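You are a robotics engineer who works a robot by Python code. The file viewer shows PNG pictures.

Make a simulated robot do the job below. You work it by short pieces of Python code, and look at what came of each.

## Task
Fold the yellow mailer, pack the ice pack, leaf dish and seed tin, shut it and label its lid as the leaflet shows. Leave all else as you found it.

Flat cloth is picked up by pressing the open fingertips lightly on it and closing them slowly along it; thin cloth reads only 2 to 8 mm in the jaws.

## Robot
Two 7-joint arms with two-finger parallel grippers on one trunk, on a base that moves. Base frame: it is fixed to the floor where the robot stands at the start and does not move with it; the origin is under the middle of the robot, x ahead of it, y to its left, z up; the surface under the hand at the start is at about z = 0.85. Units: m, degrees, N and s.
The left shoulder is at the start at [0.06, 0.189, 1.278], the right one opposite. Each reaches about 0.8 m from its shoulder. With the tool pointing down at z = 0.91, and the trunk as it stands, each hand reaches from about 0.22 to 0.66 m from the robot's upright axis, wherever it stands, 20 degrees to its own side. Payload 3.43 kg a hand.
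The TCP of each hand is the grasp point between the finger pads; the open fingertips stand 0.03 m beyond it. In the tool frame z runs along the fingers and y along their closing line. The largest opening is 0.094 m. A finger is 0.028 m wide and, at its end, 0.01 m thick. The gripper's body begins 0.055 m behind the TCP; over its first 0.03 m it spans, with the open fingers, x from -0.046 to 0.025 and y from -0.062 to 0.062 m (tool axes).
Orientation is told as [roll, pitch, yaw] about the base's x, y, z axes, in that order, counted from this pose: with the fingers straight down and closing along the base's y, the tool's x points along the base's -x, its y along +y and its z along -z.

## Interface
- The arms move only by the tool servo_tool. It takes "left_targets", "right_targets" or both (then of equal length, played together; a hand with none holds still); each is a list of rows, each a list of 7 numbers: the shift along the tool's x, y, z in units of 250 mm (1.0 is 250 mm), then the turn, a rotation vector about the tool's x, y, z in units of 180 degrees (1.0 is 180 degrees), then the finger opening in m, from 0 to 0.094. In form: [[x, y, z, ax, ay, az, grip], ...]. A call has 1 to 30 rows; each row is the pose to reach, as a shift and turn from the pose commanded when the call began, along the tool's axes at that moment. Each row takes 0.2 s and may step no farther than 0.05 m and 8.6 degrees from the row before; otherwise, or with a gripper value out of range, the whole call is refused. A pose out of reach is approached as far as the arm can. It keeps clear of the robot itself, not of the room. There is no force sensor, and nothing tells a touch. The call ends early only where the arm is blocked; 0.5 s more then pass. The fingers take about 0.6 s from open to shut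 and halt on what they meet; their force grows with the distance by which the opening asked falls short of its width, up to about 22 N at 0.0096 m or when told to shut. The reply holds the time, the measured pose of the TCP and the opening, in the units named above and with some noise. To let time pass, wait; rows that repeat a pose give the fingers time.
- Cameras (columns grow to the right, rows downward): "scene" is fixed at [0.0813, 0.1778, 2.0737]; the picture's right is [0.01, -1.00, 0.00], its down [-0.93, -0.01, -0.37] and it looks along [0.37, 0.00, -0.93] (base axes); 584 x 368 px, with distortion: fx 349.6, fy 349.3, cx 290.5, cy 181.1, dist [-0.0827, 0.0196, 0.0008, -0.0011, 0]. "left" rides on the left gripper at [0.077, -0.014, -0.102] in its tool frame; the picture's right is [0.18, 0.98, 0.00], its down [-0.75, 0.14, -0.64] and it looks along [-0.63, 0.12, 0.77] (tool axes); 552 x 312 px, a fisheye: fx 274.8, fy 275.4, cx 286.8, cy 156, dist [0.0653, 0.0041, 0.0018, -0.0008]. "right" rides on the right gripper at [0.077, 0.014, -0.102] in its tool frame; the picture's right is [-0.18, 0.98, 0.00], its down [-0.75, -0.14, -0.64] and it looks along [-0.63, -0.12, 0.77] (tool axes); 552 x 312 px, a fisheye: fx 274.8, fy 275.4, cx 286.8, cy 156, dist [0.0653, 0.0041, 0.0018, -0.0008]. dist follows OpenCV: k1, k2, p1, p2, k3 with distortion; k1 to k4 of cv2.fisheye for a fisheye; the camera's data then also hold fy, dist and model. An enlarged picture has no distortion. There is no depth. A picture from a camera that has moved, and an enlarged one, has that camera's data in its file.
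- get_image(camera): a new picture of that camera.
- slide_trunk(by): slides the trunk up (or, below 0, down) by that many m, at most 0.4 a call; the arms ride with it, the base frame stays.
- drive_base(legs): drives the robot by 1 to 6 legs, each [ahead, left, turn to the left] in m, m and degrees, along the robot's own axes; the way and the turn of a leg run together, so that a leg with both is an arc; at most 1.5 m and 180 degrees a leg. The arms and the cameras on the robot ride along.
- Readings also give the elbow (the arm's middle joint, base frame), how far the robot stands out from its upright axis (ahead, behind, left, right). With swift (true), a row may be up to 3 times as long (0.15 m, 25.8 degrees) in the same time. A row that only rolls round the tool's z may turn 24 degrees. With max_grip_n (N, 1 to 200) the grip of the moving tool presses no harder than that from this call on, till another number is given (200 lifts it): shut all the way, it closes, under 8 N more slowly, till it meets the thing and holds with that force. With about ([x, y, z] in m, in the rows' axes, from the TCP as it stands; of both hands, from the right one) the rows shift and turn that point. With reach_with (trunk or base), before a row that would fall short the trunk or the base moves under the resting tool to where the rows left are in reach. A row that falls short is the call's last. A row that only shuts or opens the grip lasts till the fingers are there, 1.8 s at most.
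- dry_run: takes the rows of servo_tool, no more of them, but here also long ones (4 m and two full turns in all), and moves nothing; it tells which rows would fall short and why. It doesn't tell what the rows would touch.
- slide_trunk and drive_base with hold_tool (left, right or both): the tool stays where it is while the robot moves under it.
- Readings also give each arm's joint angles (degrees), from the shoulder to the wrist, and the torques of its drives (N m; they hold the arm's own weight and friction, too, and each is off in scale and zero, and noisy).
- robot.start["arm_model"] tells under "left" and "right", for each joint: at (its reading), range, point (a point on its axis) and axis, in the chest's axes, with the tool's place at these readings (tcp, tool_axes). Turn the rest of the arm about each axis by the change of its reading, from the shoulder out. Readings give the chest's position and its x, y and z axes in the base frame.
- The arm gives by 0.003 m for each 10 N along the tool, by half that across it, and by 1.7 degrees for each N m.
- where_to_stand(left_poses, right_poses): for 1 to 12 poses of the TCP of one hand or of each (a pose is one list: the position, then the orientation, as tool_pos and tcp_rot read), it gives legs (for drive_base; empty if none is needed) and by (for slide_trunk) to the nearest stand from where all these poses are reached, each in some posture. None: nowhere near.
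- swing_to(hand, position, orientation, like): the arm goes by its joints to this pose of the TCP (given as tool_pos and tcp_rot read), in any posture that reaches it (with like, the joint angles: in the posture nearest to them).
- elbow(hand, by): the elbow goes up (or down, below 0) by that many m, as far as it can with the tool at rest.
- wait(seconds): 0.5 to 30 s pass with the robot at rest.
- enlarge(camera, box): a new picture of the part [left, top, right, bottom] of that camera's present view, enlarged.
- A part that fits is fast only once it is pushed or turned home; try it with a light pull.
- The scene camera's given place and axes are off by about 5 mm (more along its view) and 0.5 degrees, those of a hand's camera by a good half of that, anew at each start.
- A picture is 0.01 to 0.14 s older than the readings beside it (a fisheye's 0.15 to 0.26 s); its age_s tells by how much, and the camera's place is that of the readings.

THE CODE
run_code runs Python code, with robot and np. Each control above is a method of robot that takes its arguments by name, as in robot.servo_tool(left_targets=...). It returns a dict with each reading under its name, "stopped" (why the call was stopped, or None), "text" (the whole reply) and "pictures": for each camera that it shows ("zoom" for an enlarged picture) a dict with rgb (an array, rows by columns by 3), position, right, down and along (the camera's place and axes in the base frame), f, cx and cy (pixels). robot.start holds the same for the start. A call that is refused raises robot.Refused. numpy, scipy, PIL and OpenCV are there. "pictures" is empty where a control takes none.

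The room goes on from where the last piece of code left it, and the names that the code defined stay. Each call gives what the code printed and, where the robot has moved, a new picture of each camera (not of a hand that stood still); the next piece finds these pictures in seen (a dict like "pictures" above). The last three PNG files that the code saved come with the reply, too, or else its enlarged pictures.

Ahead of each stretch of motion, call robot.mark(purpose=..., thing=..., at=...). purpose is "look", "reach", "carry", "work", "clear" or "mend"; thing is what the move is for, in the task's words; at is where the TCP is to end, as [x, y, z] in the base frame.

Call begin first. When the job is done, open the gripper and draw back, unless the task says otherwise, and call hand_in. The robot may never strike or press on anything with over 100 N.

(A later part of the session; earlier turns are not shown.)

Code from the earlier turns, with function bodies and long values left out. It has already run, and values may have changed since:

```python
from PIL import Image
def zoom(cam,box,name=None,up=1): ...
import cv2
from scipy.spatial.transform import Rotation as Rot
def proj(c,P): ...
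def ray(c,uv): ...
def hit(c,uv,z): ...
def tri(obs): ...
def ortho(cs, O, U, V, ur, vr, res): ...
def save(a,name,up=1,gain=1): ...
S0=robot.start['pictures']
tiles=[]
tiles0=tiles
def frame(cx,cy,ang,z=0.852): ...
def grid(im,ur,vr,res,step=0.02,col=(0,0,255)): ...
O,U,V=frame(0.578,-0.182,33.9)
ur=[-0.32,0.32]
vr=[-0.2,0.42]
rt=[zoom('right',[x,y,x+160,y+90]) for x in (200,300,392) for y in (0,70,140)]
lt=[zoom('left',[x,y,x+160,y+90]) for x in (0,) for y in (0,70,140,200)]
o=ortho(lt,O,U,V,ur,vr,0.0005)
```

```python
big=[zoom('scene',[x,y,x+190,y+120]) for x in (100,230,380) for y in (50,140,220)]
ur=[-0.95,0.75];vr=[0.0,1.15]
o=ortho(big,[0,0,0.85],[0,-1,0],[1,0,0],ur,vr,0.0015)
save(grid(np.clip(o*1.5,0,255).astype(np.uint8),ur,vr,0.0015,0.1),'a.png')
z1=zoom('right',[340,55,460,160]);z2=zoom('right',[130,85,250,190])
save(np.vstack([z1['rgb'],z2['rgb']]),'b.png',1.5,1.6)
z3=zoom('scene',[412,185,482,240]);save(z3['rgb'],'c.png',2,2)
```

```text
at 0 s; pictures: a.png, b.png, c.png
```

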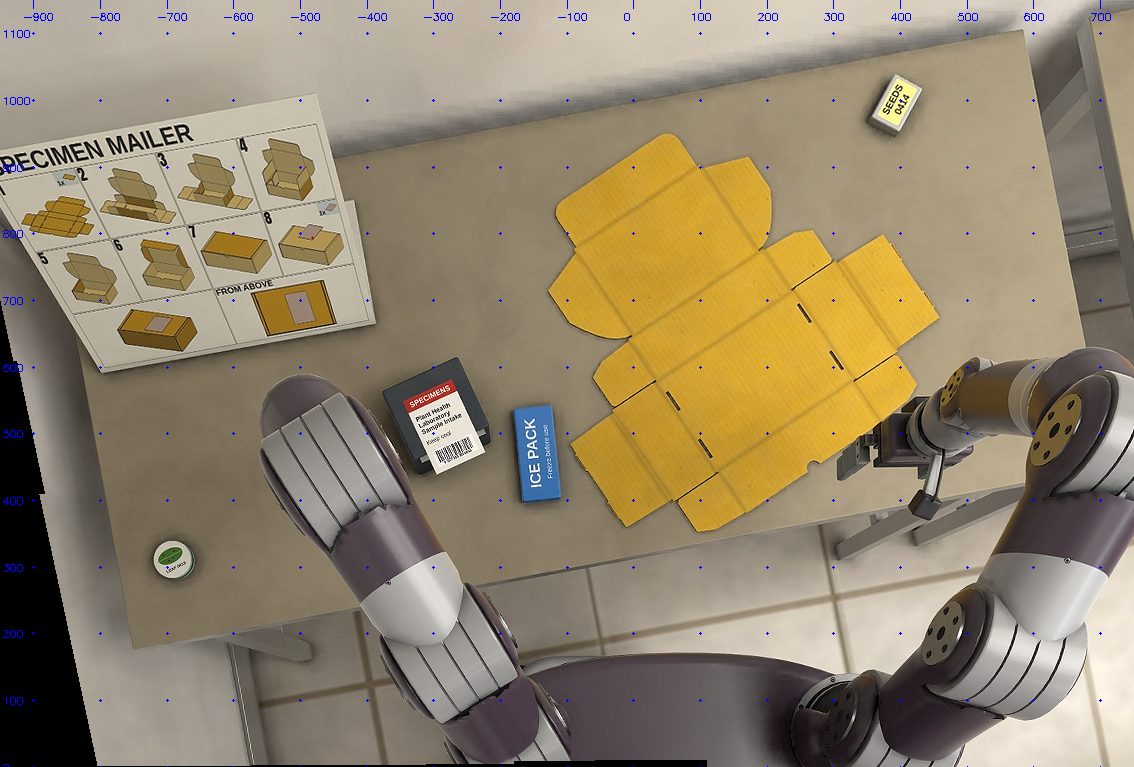

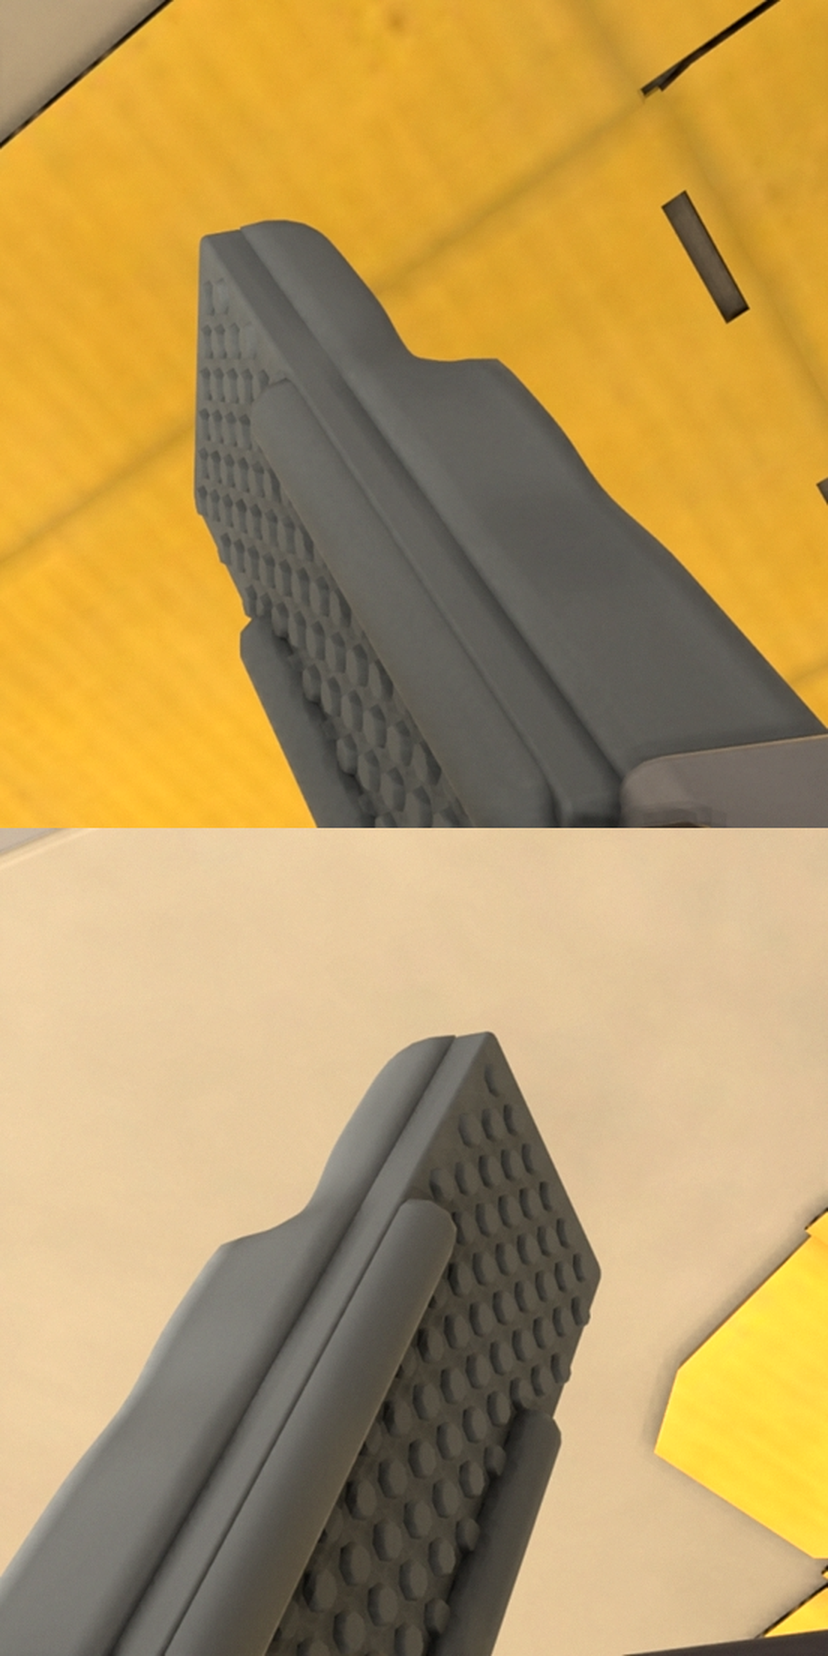

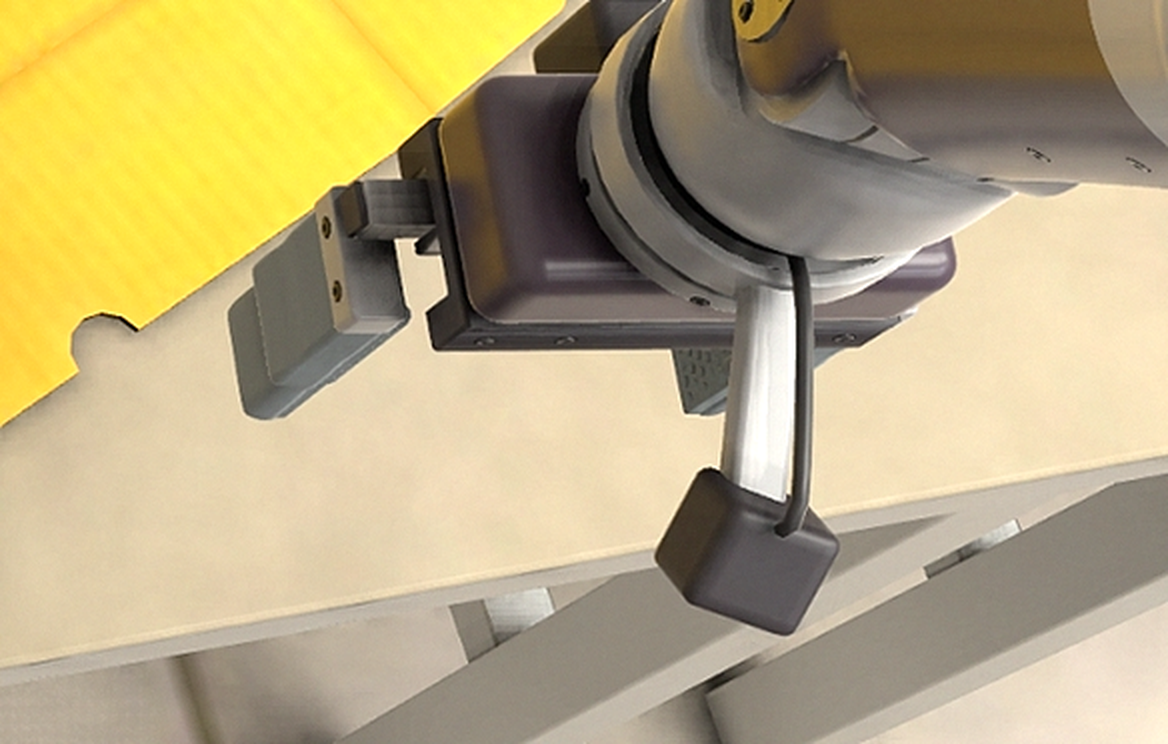

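```python
from scipy.optimize import least_squares
R0=np.diag([-1.,1,-1])
def rpy2R(r): return Rot.from_euler('xyz',r,degrees=True).as_matrix()@R0
def R2rpy(R): return Rot.from_matrix(R@R0.T).as_euler('xyz',degrees=True)
st=robot.start
Rr=rpy2R(st['right_tcp_rot']);pr=np.array(st['right_tool_pos'])
def hit_plane(c,uv,p0,n):
    o,d=ray(c,uv);return o+d*((p0-o)@n)/(d@n)
for z,pts in ((z1,[(203,237),(196,497),(241,229),(325,235),(413,357),(497,360),(285,379),(252,410),(243,630)]),(z2,[(491,1033-828),(600,1275-828),(455,1036-828),(400,1053-828),(312,1205-828),(222,1245-828),(408,1200-828),(455,1230-828),(558,1425-828)])):
    print(z['rgb'].shape)
    for p in pts:
        uv=(np.array(p)+.5)/1.5-.5
        a=Rr.T@(hit_plane(z,uv,pr+Rr@[0,0,0.03],Rr[:,2])-pr); b=Rr.T@(hit_plane(z,uv,pr+Rr@[0.014,0,0.0],Rr[:,0])-pr); c=Rr.T@(hit_plane(z,uv,pr+Rr@[-0.014,0,0.0],Rr[:,0])-pr)
        print(p,a*1000,b*1000,c*1000)
# feature matching on rectified views
ur=[-0.32,0.32];vr=[-0.2,0.42];res=0.0005
oS=ortho(tiles0,O,U,V,ur,vr,res);oR=ortho(rt,O,U,V,ur,vr,res);oL=ortho(lt,O,U,V,ur,vr,res)
def yel(im):
    f=im.astype(np.float32);return (f[...,0]-f[...,2])
featR={(408,209):(436,211),(275,270):(302,269),(275,386):(300,385),(241,560):(262,558),(235,675):(254,672),(74,688):(92,684),(74,989):(87,984),(235,1003):(248,1000),(243,1118):(253,1114),(396,1152):(405,1152),(403,738):(418,738),(403,924):(416,923),(877,924):(890,930),(641,1142):(650,1145),(1037,1118):(1049,1125),(1043,1004):(1056,1012),(884,1153):(895,1159)}
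featL={(241,560):(278,549),(235,675):(268,667),(74,688):(103,678),(403,738):(440,735),(863,211):(926,201),(997,271):(1064,267),(998,388):(1062,390),(1034,562):(1094,566),(881,526):(938,526)}
def match(A,B,pa,pb,h=22,s=6):
    T=yel(A)[pa[1]-h:pa[1]+h+1,pa[0]-h:pa[0]+h+1];I=yel(B)[pb[1]-h-s:pb[1]+h+s+1,pb[0]-h-s:pb[0]+h+s+1]
    r=cv2.matchTemplate(I,T,cv2.TM_CCOEFF_NORMED);j,i=np.unravel_index(r.argmax(),r.shape)
    def sub(a,b,c): return 0.5*(a-c)/(a-2*b+c)
    di=sub(*r[j,i-1:i+2]) if 0<i<2*s else 0;dj=sub(*r[j-1:j+2,i]) if 0<j<2*s else 0
    return np.array([pb[0]+i-s+di,pb[1]+j-s+dj]),r.max()
def o2w(p): return O+U*(ur[0]+p[0]*res)+V*(vr[1]-p[1]*res)
obs0=[]
for nm,F,B in (('right',featR,oR),('left',featL,oL)):
    for pa,pb in F.items():
        q,sc=match(oS,B,pa,pb)
        obs0.append((nm,pa,q));
        p,e=tri([(S0['scene'],proj(S0['scene'],o2w(pa))[0]),(S0[nm],proj(S0[nm],o2w(q))[0])])
        print(nm,pa,q.round(1),round(sc,2),p,np.round(e[0]*1000,1))
```

```text
(552, 552, 3)
(203, 237) [18.4769 47.8256 30.    ] [14.     50.2968 39.6977] [-14.      65.7525 100.3504]
(196, 497) [-8.2331 47.8051 30.    ] [14.     39.3129 -3.3464] [-14.      50.0078  38.6495]
(241, 229) [18.6083 51.0553 30.    ] [14.     53.8527 40.0041] [-14.      70.8496 100.7896]
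(325, 235) [16.7313 58.273  30.    ] [14.     60.1994 35.7496] [-14.      79.9471  94.691 ]
(413, 357) [ 3.3801 67.094  30.    ] [14.     59.6881 11.6126] [-14.      79.2142  60.0922]
(497, 360) [ 1.6683 74.7281 30.    ] [14.     65.0961  9.1239] [-14.      86.9663  56.5248]
(285, 379) [ 3.2345 55.6538 30.    ] [14.     49.7951 11.3965] [-14.      65.0332  59.7825]
(252, 410) [ 0.5084 52.7844 30.    ] [14.     46.1941  7.4994] [-14.      59.8715  54.1962]
(243, 630) [-25.6408  53.0141  30.    ] [ 14.      38.4205 -19.5267] [-14.      48.7285  15.4561]
(552, 552, 3)
(491, 205) [ 17.9912 -47.1315  30.    ] [ 14.     -51.1992  38.5764] [-14.     -79.7353  98.743 ]
(600, 447) [ -9.1071 -47.1247  30.    ] [ 14.     -30.8529  -4.3119] [-14.     -50.5702  37.2655]
(455, 208) [ 18.2893 -50.3834  30.    ] [ 14.     -55.0077  39.2624] [-14.     -85.1945  99.7264]
(400, 225) [ 17.5857 -55.9039  30.    ] [ 14.     -60.0495  37.6538] [-14.     -92.4216  97.4206]
(312, 377) [  3.7995 -71.2405  30.    ] [ 14.     -59.5294  12.2397] [-14.     -91.6761  60.9911]
(222, 417) [  1.0141 -82.0593  30.    ] [ 14.     -65.8747   8.2017] [ -14.     -100.7717   55.2029]
(408, 372) [  2.6781 -61.9655  30.    ] [ 14.     -50.542   10.5783] [-14.     -78.7933  58.6097]
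(455, 402) [ -1.4146 -58.9905  30.    ] [ 14.     -44.8062   4.9102] [-14.     -70.5714  50.4848]
(558, 597) [-27.253  -58.6076  30.    ] [ 14.     -30.0625 -20.7559] [-14.     -49.4372  13.6941]
right (408, 209) [435.7 211. ] 0.98 [0.7845 0.0864 0.8452] 5.8
right (275, 270) [300.7 270. ] 0.99 [0.7212 0.1256 0.8458] 5.3
right (275, 386) [299.  386.7] 0.99 [0.6724 0.0935 0.8456] 4.8
right (241, 560) [261.1 558.3] 0.99 [0.5892 0.0596 0.8466] 4.1
right (235, 675) [253.4 672.9] 0.99 [0.5392 0.0302 0.8467] 3.7
right (74, 688) [ 91.8 683.6] 0.99 [0.4886 0.0942 0.8472] 3.8
right (74, 989) [ 85.9 983.5] 0.99 [0.3618 0.0109 0.8482] 2.7
right (235, 1003) [246.  999.6] 0.99 [ 0.4007 -0.0603  0.8479] 2.3
right (243, 1118) [ 251.9 1114.4] 1.0 [ 0.3545 -0.0955  0.8482] 1.9
right (396, 1152) [ 405.4 1150.6] 1.0 [ 0.3833 -0.1694  0.8465] 1.5
right (403, 738) [419.1 738. ] 0.99 [ 0.5593 -0.0576  0.8466] 3.2
right (403, 924) [415.9 917. ] 0.99 [ 0.4813 -0.1088  0.8494] 3.4
right (877, 924) [890.8 924. ] 0.98 [ 0.6116 -0.3072  0.8507] 3.0
right (641, 1142) [ 649.7 1143.7] 0.99 [ 0.4565 -0.27    0.8447] 1.4
right (1037, 1118) [1047.8 1124.7] 1.0 [ 0.5748 -0.4288  0.8493] 2.8
right (1043, 1004) [1055.8 1011.3] 0.99 [ 0.625  -0.4005  0.848 ] 3.2
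right (884, 1153) [ 890.8 1159.9] 0.96 [ 0.5205 -0.3767  0.8421] 1.7
left (241, 560) [278.3 550.1] 0.99 [0.5798 0.0644 0.8667] 3.2
left (235, 675) [270.  667.9] 0.99 [0.5322 0.0347 0.8648] 3.6
left (74, 688) [104.4 678.6] 0.98 [0.4833 0.0973 0.8645] 4.3
left (403, 738) [440.4 735.7] 0.98 [ 0.5524 -0.0522  0.8638] 2.8
left (863, 211) [925.7 202.5] 0.96 [ 0.8898 -0.0958  0.8682] 0.5
left (997, 271) [1063.6  266. ] 0.97 [ 0.9022 -0.1674  0.8678] 0.7
left (998, 388) [1061.8  385.6] 0.97 [ 0.8556 -0.2     0.867 ] 0.1
left (1034, 562) [1093.4  565.6] 0.97 [ 0.7951 -0.2631  0.8656] 0.0
left (881, 526) [935.5 527.8] 0.98 [ 0.7677 -0.1903  0.8657] 0.1
at 0 s; pictures: none, as the robot has not moved
```

```python
z=zoom('scene',[380,170,584,340]);save(z['rgb'],'a.png',1.6,1.8)
print(z['rgb'].shape)
for p in [(424,245),(459,240),(500,222)]: print(p,hit(S0['scene'],p,0.02))
r=robot.get_image(camera='scene');print(r.keys());print(r['text'])
AM=robot.start['arm_model']
def fk(h,q,full=False):
    m=AM[h];R=np.eye(3);t=np.zeros(3);pts=[];axs=[]
    for i in range(7):
        p=np.array(m['point'][i]);a=np.array(m['axis'][i]);a=a/np.linalg.norm(a)
        pts.append(R@p+t);axs.append(R@a)
        Ri=Rot.from_rotvec(a*np.radians(q[i]-m['at'][i])).as_matrix()
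        t=t+R@(p-Ri@p);R=R@Ri
    P=R@np.array(m['tcp'])+t;Rt=R@np.array(m['tool_axes']).T
    return (P,Rt,np.array(pts),np.array(axs)) if full else (P,Rt)
def ik(h,P,R,q0,w=1e-3):
    lo,hi=np.array(AM[h]['range']).T
    def f(q):
        p,r=fk(h,q);return np.r_[(p-P)*1000,Rot.from_matrix(r@R.T).as_rotvec()*200,(q-q0)*w]
    s=least_squares(f,np.clip(q0,lo+1.1,hi-1.1),bounds=(lo+1,hi-1),max_nfev=60)
    return s.x,np.linalg.norm(s.fun[:3]),np.linalg.norm(s.fun[3:6])/200*57.3
print(fk('right',st['right_joint angles']))
print(ik('right',np.array([.4,-.1,-.4]),rpy2R([0,0,110]),np.array(st['right_joint angles'])))
print([m for m in dir(robot) if not m.startswith('_')])
```

```text
(372, 584, 3)
(424, 245) [ 0.4877 -0.6182  0.02  ]
(459, 240) [ 0.5168 -0.8394  0.02  ]
(500, 222) [ 0.6281 -1.1238  0.02  ]
dict_keys(['stopped', 'text', 'taken', 'pictures'])
taken
(array([ 0.397 , -0.3005, -0.2303]), array([[-1.    ,  0.    ,  0.0017],
       [ 0.    ,  1.    ,  0.0003],
       [-0.0017,  0.0003, -1.    ]]))
(array([-14.6362,  54.0462,  32.2151,  87.4547,   0.091 ,   6.3824, -95.455 ]), np.float64(1.111772678615084e-05), np.float64(5.920220937030315e-05))
['Refused', 'start']
at 0 s; pictures: a.png
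```

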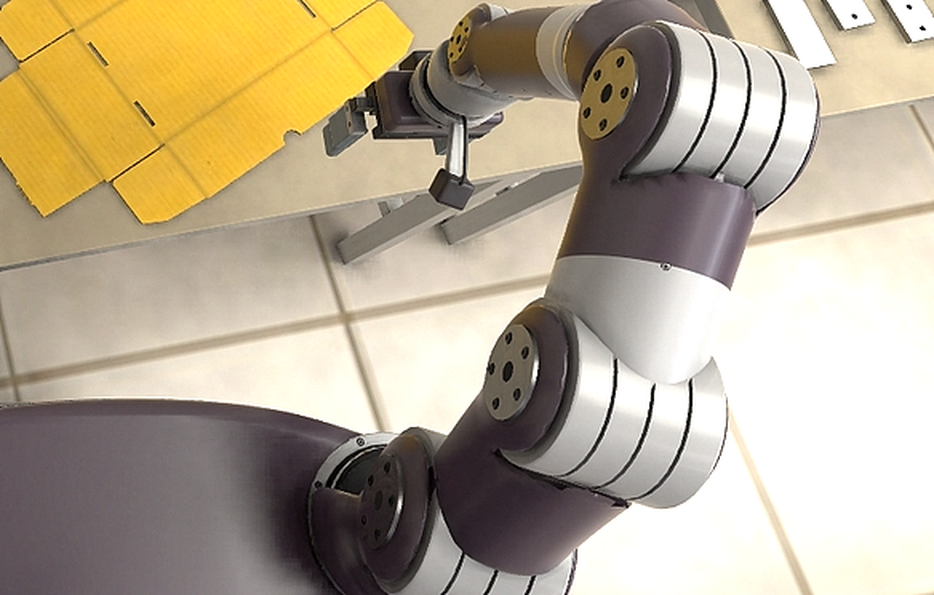

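```python
from scipy.spatial.transform import Slerp
last=dict(robot.start);CMD={};LOG=[]
def sync(r,hands=('left','right')):
    for h in hands:
        CMD[h]=[np.array(r[h+'_tool_pos'],float),rpy2R(r[h+'_tcp_rot']),CMD[h][2] if h in CMD else 0.094]
sync(last)
def meas(h,r=None):
    r=r or last;return np.array(r[h+'_tool_pos'],float),rpy2R(r[h+'_tcp_rot'])
def show(r,hs=('left','right')):
    print('t',r['t'],'stopped',r['stopped'],'chest z',r['chest position'][2])
    for h in hs:
        p,R=meas(h,r);e=(p-CMD[h][0])*1000;er=Rot.from_matrix(R@CMD[h][1].T).as_rotvec()*57.3
        print(' ',h,p,r[h+'_tcp_rot'],'gap',r[h+'_finger_gap'],'err',e.round(1),er.round(1),'\n     q',r[h+'_joint angles'],'tq',r[h+'_joint torques'])
robot.mark(purpose='reach',thing='yellow mailer',at=[0.47,-0.30,1.046])
last=robot.drive_base(legs=[[0.06,-0.345,10.7]]);LOG.append(last)
print(last['text']);sync(last)
```

```text
t: 2.4
left_tool_pos: [0.4061, 0.1161, 1.0458]
left_tcp_rot: [-0.1, 0.1, 10.9]
left_finger_gap: 0.094
left_joint angles: [30.9, 33.3, 19.2, 101.2, 0.0, 26.3, -30.9]
left_joint torques: [0.41, -12.63, -8.67, -2.82, 0.01, 0.07, -0.07]
left_elbow: [0.2924, 0.014, 1.4805]
right_tool_pos: [0.5416, -0.5564, 1.0463]
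right_tcp_rot: [0.0, 0.2, 10.8]
right_finger_gap: 0.0941
right_joint angles: [18.1, 26.2, 27.2, 103.4, 0.0, 23.2, -18.1]
right_joint torques: [0.94, -11.99, -7.34, -0.52, -0.13, 0.03, 0.04]
right_elbow: [0.4066, -0.5405, 1.4863]
trunk travel left (down, up): [-0.85, 0.14]
robot x, y, heading: [0.0919, -0.3347, 10.9]
stands out: [0.451, 0.23, 0.451, 0.359]
chest position: [0.0938, -0.3359, 1.278]
chest axes: [[0.9824, 0.1869, -0.0016], [-0.1869, 0.9824, -0.0022], [0.0012, 0.0025, 1.0]]
at 2 s; pictures: scene, right, left
```

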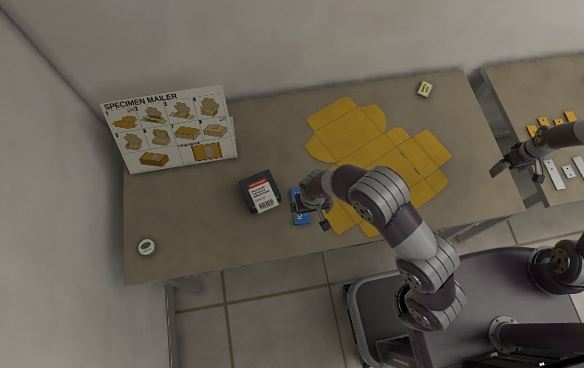

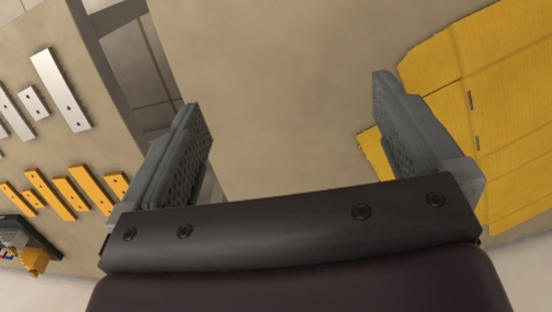

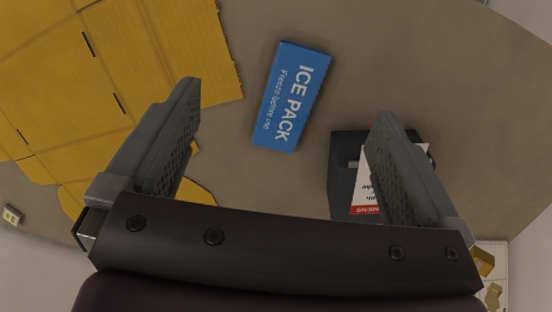

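```python
FE=[(408,209),(863,211),(275,270),(997,271),(275,386),(998,388),(241,560),(1034,562),(235,675),(1041,675),(74,688),(1202,689),(74,989),(1205,990),(235,1003),(1043,1004),(243,1118),(1037,1118),(641,1142),(403,720),(403,786),(403,891),(403,958),(875,720),(875,787),(877,891),(877,959),(400,522),(875,524),(394,673),(882,674),(395,1005),(884,1006),(435,80),(840,80),(70,722),(70,784),(70,893),(70,955),(1206,724),(1206,784),(1207,895),(1207,955)]
FEuv=np.array([[ur[0]+a*res,vr[1]-b*res] for a,b in FE])
O0,U0,V0=O.copy(),U.copy(),V.copy();oS0=oS.copy()
CORR={k:np.zeros(6) for k in('scene','left','right')}
def Cm(c): 
    M=np.array([c['right'],c['down'],c['along']],float).T;u,s,vt=np.linalg.svd(M);return u@vt
def corr(c,name,x=None):
    x=CORR[name] if x is None else x;M=Cm(c);d=dict(c)
    M2=M@Rot.from_rotvec(x[3:]).as_matrix();d['position']=np.asarray(c['position'])+M@x[:3];d['right'],d['down'],d['along']=M2.T;return d
def cap(h):
    return [zoom(h,[x,y,x+200,y+113]) for x in (0,176,352) for y in (0,90,180)]
def feats(name,tl,O,U,V,s=16,h=20,thr=0.95,only=None):
    out=[];tc=[corr(t,name) for t in tl]
    for k,(pa,q) in enumerate(zip(FE,FEuv)):
        if only is not None and not only(q): continue
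        P=O+U*q[0]+V*q[1];best=None
        for t,t0 in zip(tc,tl):
            uv=proj(t,P)[0];H,W=t['rgb'].shape[:2];m=min(uv[0],W-uv[0],uv[1],H-uv[1])
            if (P-t['position'])@t['along']>0 and m>15 and (best is None or m>best[0]): best=(m,t,t0)
        if best is None: continue
        _,t,t0=best;n=h+s
        I=ortho([t],P,U,V,[-n*res,(n+.5)*res],[-(n+.5)*res,n*res],res)
        T=yel(oS0[pa[1]-h:pa[1]+h+1,pa[0]-h:pa[0]+h+1]);r=cv2.matchTemplate(yel(I),T,cv2.TM_CCOEFF_NORMED)
        j,i=np.unravel_index(r.argmax(),r.shape)
        if r.max()<thr or not(0<i<2*s and 0<j<2*s): continue
        sub=lambda a,b,c:0.5*(a-c)/(a-2*b+c)
        du=(i-s+sub(*r[j,i-1:i+2]))*res;dv=-(j-s+sub(*r[j-1:j+2,i]))*res
        uv=proj(t,P+U*du+V*dv)[0];c={kk:v for kk,v in t0.items() if kk!='rgb'}
        out.append((k,c,uv,du,dv,r.max()))
    return out
VIEWS=[]
def addview(name,tl,**k):
    f=feats(name,tl,O,U,V,**k);VIEWS.append((name,f));print(name,len(f),[(a[0],round(a[3]*1e3,1),round(a[4]*1e3,1)) for a in f]);return f
L1=cap('left');R1=cap('right')
for nm,tl in(('right',rt),('right',R1),('left',L1)): addview(nm,tl,s=30)
VIEWS.append(('left',[(FE.index(pa) ,{k:v for k,v in S0['left'].items() if k!='rgb'},proj(S0['left'],o2w(q))[0],0,0,1) for nm,pa,q in obs0 if nm=='left' and pa in FE]))
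VIEWS.append(('scene',[(k,{kk:v for kk,v in S0['scene'].items() if kk!='rgb'},proj(S0['scene'],O0+U0*q[0]+V0*q[1])[0],0,0,1) for k,q in enumerate(FEuv)]))
def BA(verbose=True,zprior=None):
    nv=len(VIEWS)
    rays=[(np.array([a[0] for a in f]),np.asarray(f[0][1]['position']),Cm(f[0][1]),np.array([Cm(f[0][1]).T@ray(a[1],a[2])[1] for a in f])) for nm,f in VIEWS]
    names=['scene','left','right']
    def fun(x,det=False):
        z=x[0];cs=x[1:19].reshape(3,6);vn=x[19:19+6*nv].reshape(nv,6);pts=x[19+6*nv:].reshape(-1,2);out=[];d=[]
        for (nm,f),(ks,p,M,dr),e in zip(VIEWS,rays,vn):
            c=cs[names.index(nm)]+e;M2=M@Rot.from_rotvec(c[3:]).as_matrix();o=p+M@c[:3];dd=dr@M2.T
            hp=o+dd*((z-o[2])/dd[:,2:3]);er=(hp[:,:2]-pts[ks])*1000;out.append(er.ravel()/0.35);d.append(er)
        out+=[cs[0]/np.r_[.004,.004,.006,.006,.006,.006],(cs[1:]/np.r_[.002,.002,.003,.0035,.0035,.0035]).ravel(),(vn/np.r_[.0004,.0004,.0004,.001,.001,.001]).ravel()]
        if zprior: out.append([(z-zprior[0])/zprior[1]])
        return d if det else np.concatenate(out)
    x0=np.r_[0.852,np.zeros(18+6*nv),(O0+FEuv[:,:1]*U0+FEuv[:,1:]*V0)[:,:2].ravel()]
    s=least_squares(fun,x0,loss='soft_l1',f_scale=2.5,x_scale=1e-3);x=s.x
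    C=np.linalg.inv(s.jac.T@s.jac);sd=np.sqrt(np.diag(C))
    for i,n in enumerate(names): CORR[n]=x[1+6*i:7+6*i].copy()
    pts=x[19+6*nv:].reshape(-1,2)
    a=FEuv[:,0]+1j*FEuv[:,1];b=pts[:,0]+1j*pts[:,1];k=np.polyfit(a,b,1)
    if verbose:
        print('z',x[0],'+-',sd[0]);print({n:(CORR[n]*1000).round(1) for n in names},(sd[1:19]*1000).round(1))
        print('rms',[round(float(np.sqrt((e**2).mean())),2) for e in fun(x,True)]);print('centre',k[1],'scale',abs(k[0]),'heading',np.degrees(np.angle(k[0]))+90,sd[-2:])
    return x[0],k,pts
zz,kk,pts=BA()
```

```text
right 25 [(0, np.float64(13.9), np.float64(-1.0)), (2, np.float64(12.9), np.float64(0.0)), (4, np.float64(12.0), np.float64(-0.3)), (6, np.float64(10.0), np.float64(0.9)), (8, np.float64(9.2), np.float64(1.1)), (10, np.float64(9.0), np.float64(2.2)), (12, np.float64(6.0), np.float64(2.8)), (14, np.float64(5.6), np.float64(1.7)), (15, np.float64(6.4), np.float64(-3.7)), (16, np.float64(4.5), np.float64(1.8)), (17, np.float64(5.4), np.float64(-3.4)), (18, np.float64(4.3), np.float64(-0.7)), (19, np.float64(8.1), np.float64(-0.0)), (20, np.float64(7.7), np.float64(0.3)), (21, np.float64(6.6), np.float64(0.5)), (22, np.float64(6.2), np.float64(0.7)), (25, np.float64(7.1), np.float64(-2.8)), (26, np.float64(6.6), np.float64(-2.4)), (27, np.float64(10.7), np.float64(-0.4)), (29, np.float64(9.2), np.float64(-0.1)), (31, np.float64(5.8), np.float64(0.7)), (32, np.float64(6.3), np.float64(-2.8)), (36, np.float64(8.2), np.float64(2.6)), (37, np.float64(7.0), np.float64(2.7)), (38, np.float64(6.4), np.float64(2.8))]
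right 10 [(13, np.float64(7.3), np.float64(-3.0)), (17, np.float64(5.1), np.float64(-2.2)), (18, np.float64(5.0), np.float64(0.3)), (23, np.float64(9.8), np.float64(-2.5)), (24, np.float64(9.3), np.float64(-1.9)), (25, np.float64(7.6), np.float64(-1.9)), (26, np.float64(7.1), np.float64(-1.3)), (32, np.float64(7.1), np.float64(-1.6)), (41, np.float64(8.3), np.float64(-3.5)), (42, np.float64(7.6), np.float64(-3.0))]
left 13 [(6, np.float64(12.5), np.float64(8.8)), (10, np.float64(9.6), np.float64(9.2)), (14, np.float64(7.9), np.float64(4.0)), (16, np.float64(6.8), np.float64(2.4)), (19, np.float64(13.0), np.float64(5.6)), (20, np.float64(12.4), np.float64(4.9)), (21, np.float64(11.2), np.float64(3.7)), (22, np.float64(10.7), np.float64(2.8)), (31, np.float64(9.8), np.float64(2.5)), (35, np.float64(9.3), np.float64(9.1)), (36, np.float64(8.6), np.float64(8.4)), (37, np.float64(7.3), np.float64(7.1)), (38, np.float64(6.6), np.float64(6.4))]
z 0.8562499967894527 +- 0.0019746491183409093
{'scene': array([ 0.5,  2.7, -0. , 10.2,  2.2, 13.2]), 'left': array([-0.1, -2.3,  1.1, -0.5,  3.9, -3.2]), 'right': array([ 1.8,  2.2, -2. , -1.5,  4.2,  1.6])} [2.5 2.8 3.2 2.3 2.1 1.9 1.5 1.6 2.  1.4 1.5 1.6 1.6 1.7 2.  1.3 1.6 1.5]
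rms [0.09, 0.15, 0.13, 0.12, 0.11]
centre (0.5830512534802887-0.18564569253173333j) scale 1.0016847431926743 heading 33.06654837202281 [0.0018 0.0017]
at 2 s; pictures: 071_zoom.png, 072_zoom.png, 073_zoom.png
```

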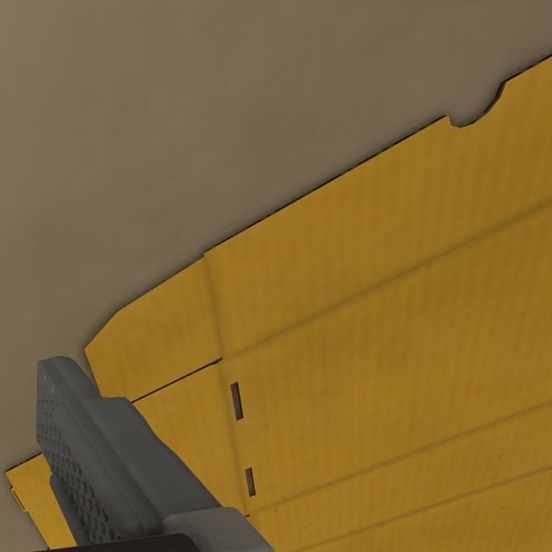

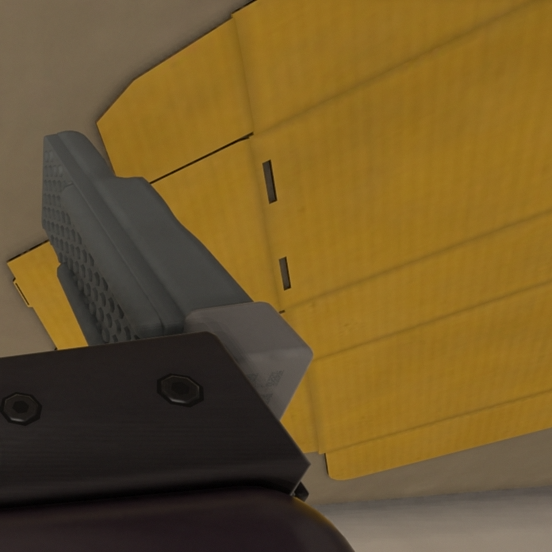

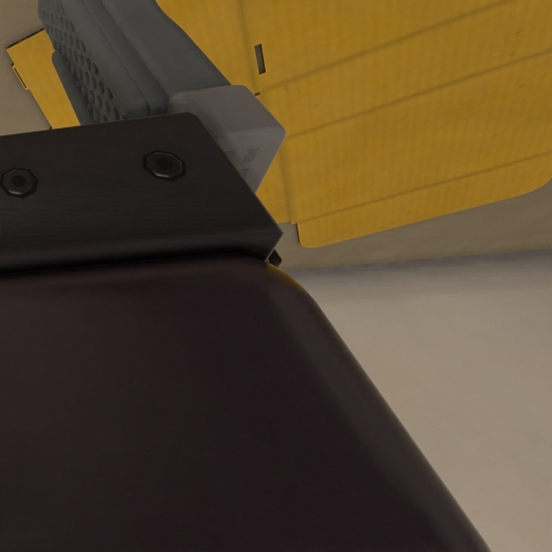

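```python
ZT=0.854
BX=dict(c=np.array([0.583,-0.1856]),a=33.07)
def BR(b=None):
    b=b or BX;a=np.radians(b['a']);return np.array([[np.sin(a),np.cos(a),0],[-np.cos(a),np.sin(a),0],[0,0,1]])
def b2w(p,b=None):
    b=b or BX;return np.asarray(p,float)/1000@BR(b).T+np.r_[b['c'],ZT]
def w2b(p,b=None):
    b=b or BX;return (np.asarray(p,float)-np.r_[b['c'],ZT])@BR(b)*1000
def rot(ax,deg):
    a={'u':[1,0,0],'v':[0,1,0],'w':[0,0,1]}[ax] if isinstance(ax,str) else np.asarray(ax,float)/np.linalg.norm(ax)
    return Rot.from_rotvec(np.radians(deg)*np.asarray(a,float)).as_matrix()
DOWN=np.array([[0,-1,0],[-1,0,0],[0,0,-1.]])   # camera toward the front (-v)
def dn(yaw=0): return rot('w',yaw)@DOWN          # yaw +90: camera toward +u
def pose(p,Rb,g,ref=(0,0,30),b=None):
    R=BR(b)@Rb;return (b2w(p,b)-R@np.asarray(ref,float)/1000,R,g)
def tipb(h,ref=(0,0,30),cmd=False,r=None):
    p,R=(CMD[h][:2] if cmd else meas(h,r));return w2b(p+R@np.asarray(ref,float)/1000)
def ang(Ra,Rb): return np.degrees(np.linalg.norm(Rot.from_matrix(Ra.T@Rb).as_rotvec()))
def lerp(a,b,s):
    return (a[0]+(b[0]-a[0])*s,a[1]@Rot.from_rotvec(Rot.from_matrix(a[1].T@b[1]).as_rotvec()*s).as_matrix(),a[2]+(b[2]-a[2])*s)
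def path(start,wps,dp=0.04,da=7.5,n=None,smooth=0):
    ws=[tuple(start)]+list(wps)
    L=np.array([max(np.linalg.norm(b[0]-a[0])/dp,ang(a[1],b[1])/da,1e-6) for a,b in zip(ws,ws[1:])]);c=np.r_[0,np.cumsum(L)]
    n=max(n or 1,int(np.ceil(c[-1]-1e-6)))
    def at(t):
        i=min(np.searchsorted(c,t,side='right')-1,len(L)-1);return lerp(ws[i],ws[i+1],(t-c[i])/L[i])
    out=[at(c[-1]*(k+1)/n) for k in range(n)]
    for _ in range(smooth):
        q=[ws[0]]+out;out=[lerp(q[i],lerp(q[i-1],q[i+1],.5),.5) for i in range(1,len(q)-1)]+[q[-1]]
    return out
def rows(c,ps):
    return [list(map(float,np.r_[c[1].T@(p[0]-c[0])/0.25,Rot.from_matrix(c[1].T@p[1]).as_rotvec()/np.pi,min(max(p[2],0),0.094)])) for p in ps]
def pad(L,R):
    n=max(len(L or []),len(R or []));f=lambda a:None if not a else list(a)+[a[-1]]*(n-len(a));return f(L),f(R),n
def dry(L=None,R=None):
    L,R,n=pad(L,R);k={};idx=list(range(n)) if n<=30 else sorted(set(np.linspace(0,n-1,30).round().astype(int)))
    if L: k['left_targets']=rows(CMD['left'],[L[i] for i in idx])
    if R: k['right_targets']=rows(CMD['right'],[R[i] for i in idx])
    r=robot.dry_run(**k);print('dry:',r['text']);return r
def go(L=None,R=None,quiet=False,**kw):
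    global last
    L,R,n=pad(L,R);m=int(np.ceil(n/30));cuts=np.linspace(0,n,m+1).round().astype(int)
    for a,b in zip(cuts,cuts[1:]):
        k=dict(kw)
        if L: k['left_targets']=rows(CMD['left'],L[a:b])
        if R: k['right_targets']=rows(CMD['right'],R[a:b])
        last=robot.servo_tool(**k);LOG.append(last)
        if L: CMD['left']=list(L[b-1])
        if R: CMD['right']=list(R[b-1])
        if last['stopped'] or 'short' in last['text']:
            print(last['text']);show(last);raise RuntimeError('stopped')
    if not quiet: show(last,[h for h,x in(('left',L),('right',R)) if x])
    return last
def mark(p,t,ps): robot.mark(purpose=p,thing=t,at=[round(float(x),4) for x in ps[0]])
RL=rot('v',-20)@dn(-90)
RRf=rot('u',2.5)@dn(90)
print(RL,RRf)
Lh=pose([-45,25,25],RL,0.04,ref=(14,0,30))
Rh=pose([50,-168,22],RRf,0.094,ref=(0,47,30))
Lp=path(CMD['left'],[pose([-110,40,110],rot('v',-12)@dn(-75),0.05,ref=(14,0,30)),Lh],n=15,smooth=2)
Rp=path(CMD['right'],[pose([75,-175,90],dn(70),0.094,ref=(0,47,30)),Rh],n=15,smooth=2)
print(len(Lp),len(Rp));dry(Lp,Rp)
def chest(r=None):
    r=r or last;return np.array(r['chest position']),np.array(r['chest axes']).T
def qs(h,ps,every=1,q=None):
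    c,A=chest();q=np.array(last[h+'_joint angles']) if q is None else q
    for i,p in enumerate(ps):
        q,e,ea=ik(h,A.T@(p[0]-c),A.T@p[1],q,w=0.01)
        if i%every==0 or i==len(ps)-1 or e>1: print(h,i,q.round(0),round(e,1),round(ea,1))
    return q
qs('left',Lp,4);qs('right',Rp,4)
```

```text
[[-0.9397 -0.      0.342 ]
 [-0.      1.      0.    ]
 [-0.342  -0.     -0.9397]] [[ 1.     -0.      0.    ]
 [-0.     -0.999   0.0436]
 [-0.     -0.0436 -0.999 ]]
15 15
dry: every row is in reach
left 0 [ 28.  34.  20. 101.   2.  25. -35.] 0.0 0.0
left 4 [ 17.  37.  21.  97.  13.  23. -53.] 0.0 0.0
left 8 [  7.  42.  22.  89.  22.  25. -70.] 0.0 0.0
left 12 [ -0.  50.  27.  77.  39.  24. -95.] 0.0 0.0
left 14 [  -2.   55.   33.   67.   51.   23. -112.] 0.0 0.0
right 0 [ 15.  27.  28. 103.   0.  22. -23.] 0.0 0.0
right 4 [  3.  30.  30. 102.   0.  19. -41.] 0.0 0.0
right 8 [ -8.  35.  30.  98.   0.  17. -60.] 0.0 0.0
right 12 [-19.  43.  30.  91.   0.  15. -79.] 0.0 0.0
right 14 [-23.  51.  31.  86.   0.  10. -89.] 0.0 0.0
at 2 s; pictures: scene
```

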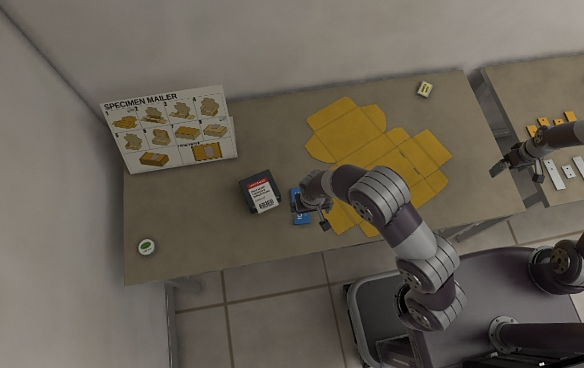

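```python
mark('reach','yellow mailer front wall',Rh)
go(Lp,Rp)
O,U,V=frame(0.583,-0.1856,33.07,0.8562)
L2=cap('left');R2=cap('right')
def addview(name,tl,**k):
    f=feats(name,tl,O,U,V,**k);VIEWS.append((name,f));print(name,len(f),[(a[0],round(float(a[3])*1e3,1),round(float(a[4])*1e3,1)) for a in f]);return f
addview('left',L2,s=16);addview('right',R2,s=16)
zz,kk,pts=BA()
def snap(h): return robot.get_image(camera=h)['pictures'][h]
save(np.vstack([snap('left')['rgb'],snap('right')['rgb']]),'a.png',1.6,1.3)
```

```text
t 6.7 stopped None chest z 1.2778
  left [ 0.5788 -0.1397  0.9134] [-0.1, -19.8, -57.0] gap 0.0405 err [-2.2 -3.   1.4] [ 0.1  0.2 -0.1] 
     q [-2.7, 53.7, 34.6, 68.2, 51.6, 23.1, -113.1] tq [0.89, -14.87, -8.89, -3.32, 0.03, 0.17, 0.01]
  right [ 0.5072 -0.296   0.908 ] [-2.7, 0.3, 122.8] gap 0.0941 err [-0.6 -1.7 -0. ] [-0.1 -0.3 -0.3] 
     q [-23.6, 49.5, 31.6, 86.4, -2.1, 9.7, -86.5] tq [0.52, -14.97, -7.35, 0.08, 0.03, 0.0, -0.01]
left 9 [(1, 2.7, 3.9), (3, 3.2, 4.5), (9, 0.9, 3.0), (18, -0.2, 3.3), (19, 0.9, 2.7), (23, 0.9, 2.9), (24, 0.7, 3.0), (29, 1.2, 2.5), (34, 3.4, 5.8)]
right 7 [(18, 4.8, -3.4), (23, 7.0, -2.0), (24, 6.9, -2.1), (25, 6.3, -2.7), (26, 6.2, -2.8), (30, 7.4, -1.9), (33, 7.6, -0.1)]
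z 0.8548126339886464 +- 0.0014875402395063656
{'scene': array([ 3.9,  2.3,  0.6, 10.9,  1.4, 12.1]), 'left': array([-2.8, -2.6,  2.9, -0.6,  4.1, -4.8]), 'right': array([-1.1,  3.4,  1.1, -2. ,  5.5,  0.3])} [2.1 2.4 2.4 2.  1.9 1.6 0.6 1.3 1.  1.  1.2 1.1 0.4 1.1 1.2 1.  1.2 1.2]
rms [0.1, 0.17, 0.14, 0.1, 0.12, 0.11, 0.14]
centre (0.5855158093684651-0.1882526974864471j) scale 1.002806206957455 heading 33.13650844724675 [0.0006 0.0006]
at 7 s; pictures: scene, right, left, a.png
```

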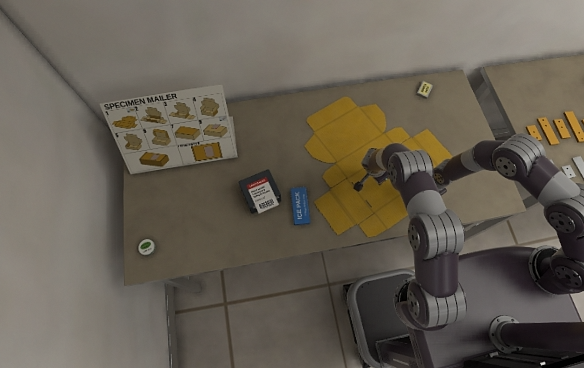

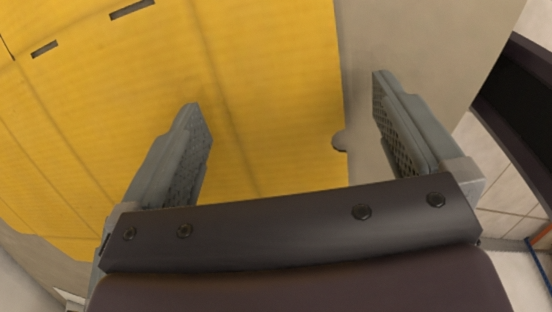

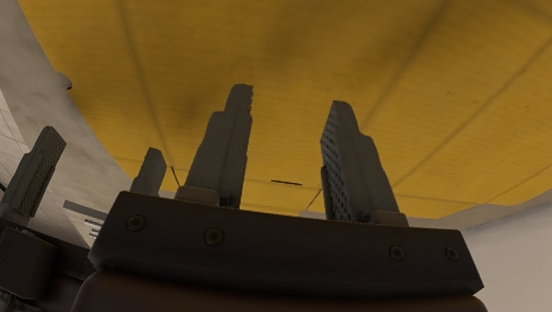

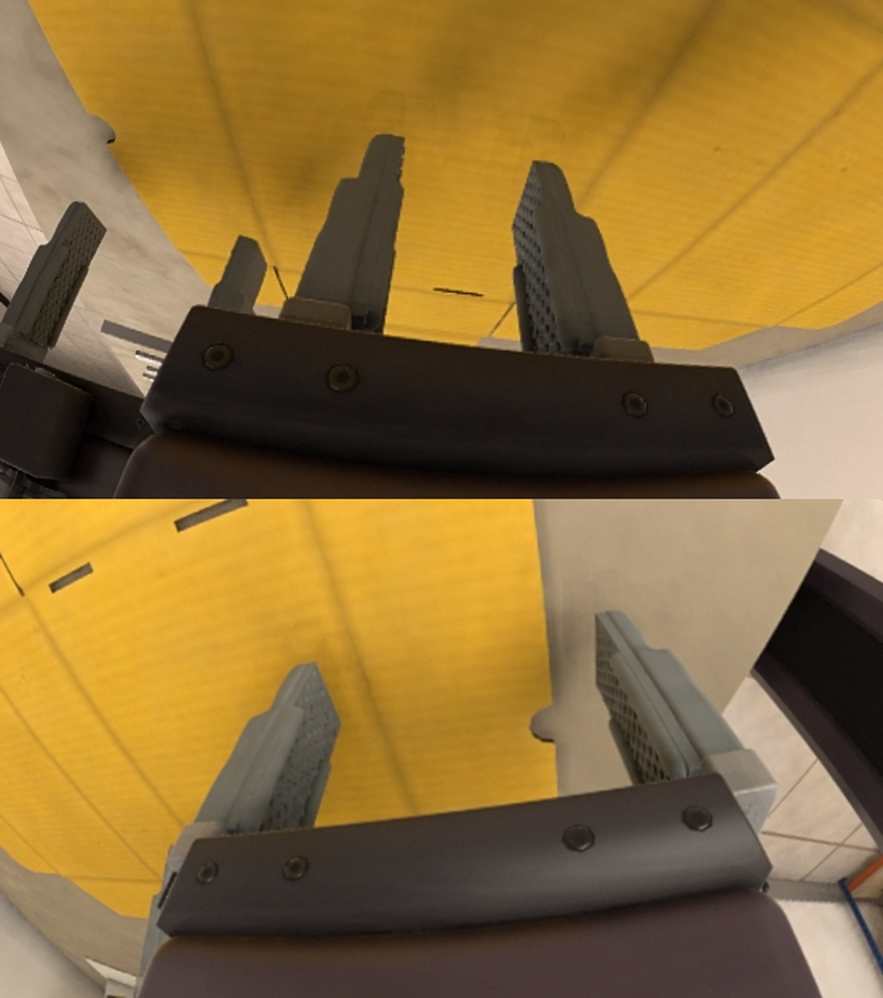

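```python
sync(last);CMD['left'][2]=0.04
BX=dict(c=np.array([0.5855,-0.18825]),a=33.14);ZT=0.853
za=zoom('left',[0,110,100,210]);zb=zoom('left',[110,130,180,200])
Pr,Rr=meas('right')
def draw(c,Ps,col=(255,0,0),up=1,gain=1,im=None):
    if im is None:
        im=np.clip(c['rgb'].astype(float)*gain,0,255).astype(np.uint8)
        if up!=1: im=cv2.resize(im,None,fx=up,fy=up,interpolation=cv2.INTER_CUBIC)
    for uv in proj(c,Ps): cv2.circle(im,tuple(int(round(x)) for x in np.clip((uv+.5)*up-.5,-1e4,1e4)),2,col,-1)
    return im
def tips(h,g=None):
    P,R=meas(h);g=last[h+'_finger_gap'] if g is None else g
    return np.array([P+R@[x,s*(g/2+d),0.03] for x in(-.014,.014) for s in(-1,1) for d in(0,0.01)])
a=draw(corr(za,'left'),tips('right'),gain=2.5);b=draw(corr(zb,'left'),tips('right'),gain=2.5)
zc=zoom('right',[350,50,450,150]);zd=zoom('right',[140,85,240,185])
c=draw(corr(zc,'right'),tips('right'),gain=1.5);d=draw(corr(zd,'right'),tips('right'),gain=1.5)
save(np.vstack([np.hstack([a,b]),np.hstack([c,d])]),'a.png')
print(tipb('right',(0,47,30)),tipb('left',(14,0,30)))
```

```text
[  47.3158 -170.0038   22.8197] [-47.3259  20.8865  27.4313]
at 7 s; pictures: a.png
```

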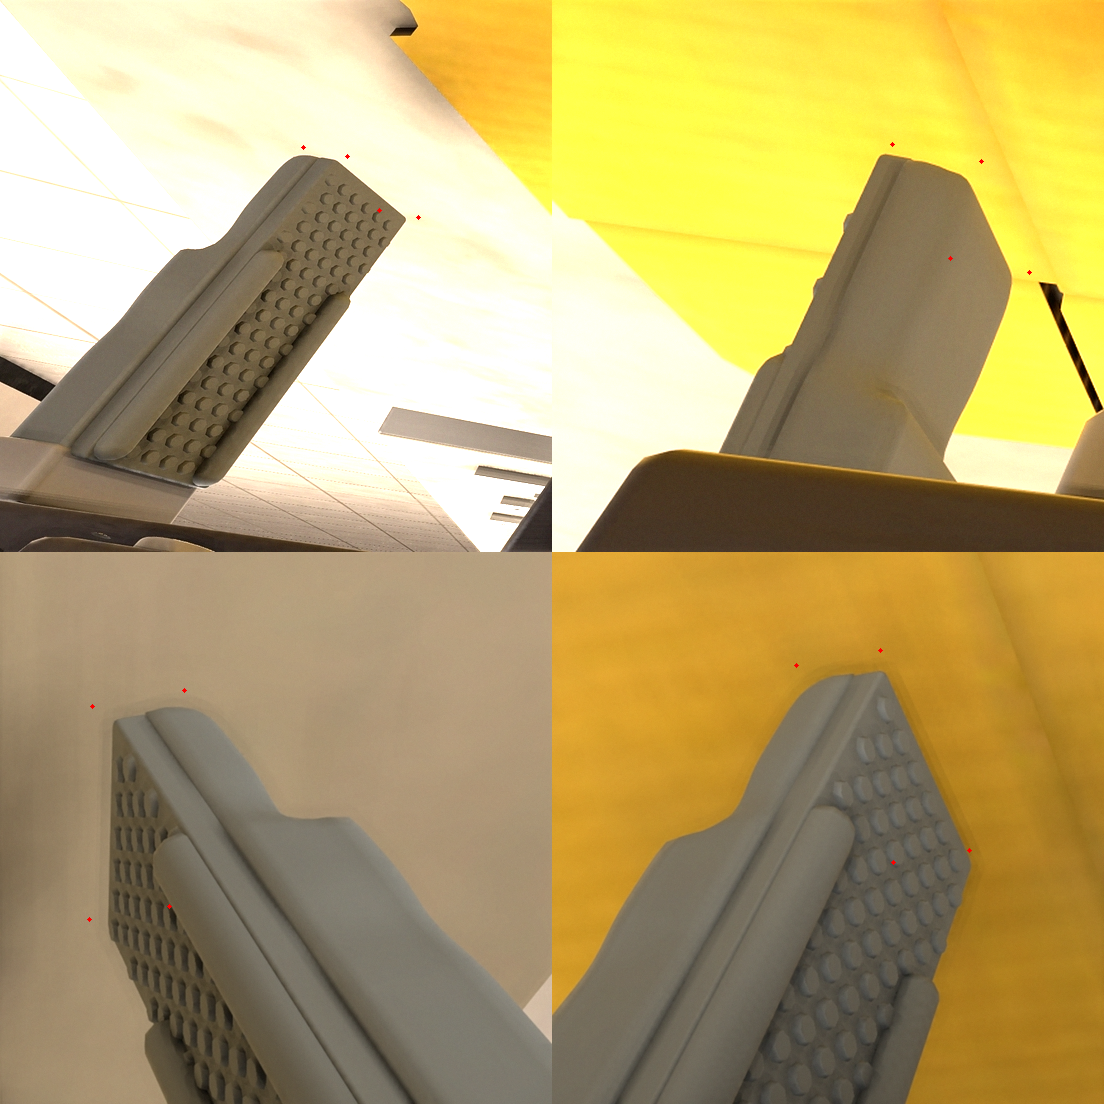

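```python
Lt=pose([-45,22,-1.5],RL,0.04,ref=(14,0,30))
Rt=pose([48,-166,2],RRf,0.094,ref=(0,47,30))
mark('reach','yellow mailer base and front wall',Rt)
go(path(CMD['left'],[pose([-45,22,6],RL,0.04,ref=(14,0,30))],n=2)+path(pose([-45,22,6],RL,0.04,ref=(14,0,30)),[Lt],n=3),path(CMD['right'],[Rt],n=5))
print(tipb('right',(0,47,30)),tipb('left',(14,0,30)))
def dF(h,r1,r0):
    c,A=chest(r1);P,R,pts,axs=fk(h,r1[h+'_joint angles'],True);tip=P+R@[0,0,.03]
    J=np.array([np.cross(a,tip-p) for p,a in zip(pts,axs)]);dt=np.array(r1[h+'_joint torques'])-np.array(r0[h+'_joint torques'])
    w=np.array([1,1,1,1,4,4,4.]);F=np.linalg.lstsq(J*w[:,None],dt*w,rcond=None)[0]
    return (A@F)@BR()   # force the hand puts on things, box axes
print(dF('left',LOG[-1],LOG[-2]),dF('right',LOG[-1],LOG[-2]))
```

```text
t 8.2 stopped None chest z 1.2779
  left [ 0.5824 -0.1387  0.885 ] [0.3, -20.1, -57.2] gap 0.0402 err [1.5 2.3 0.5] [ 0.1 -0.3 -0.2] 
     q [-2.6, 58.5, 35.4, 63.2, 53.7, 22.7, -115.3] tq [1.21, -13.43, -7.38, -2.43, -0.05, 0.08, 0.0]
  right [ 0.5116 -0.2939  0.8868] [-2.2, -0.3, 123.3] gap 0.0941 err [ 0.6  0.3 -0.2] [0.1 0.4 0.2] 
     q [-23.2, 54.2, 30.8, 82.7, 0.7, 9.9, -90.0] tq [0.68, -15.32, -7.14, -0.1, 0.07, -0.08, 0.01]
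[  48.0261 -165.4507    2.0183] [-46.0215  24.6665  -0.9837]
[-0.8209 -0.4038 -2.7638] [0.206  0.2627 0.0534]
at 8 s; pictures: scene, right, left
```

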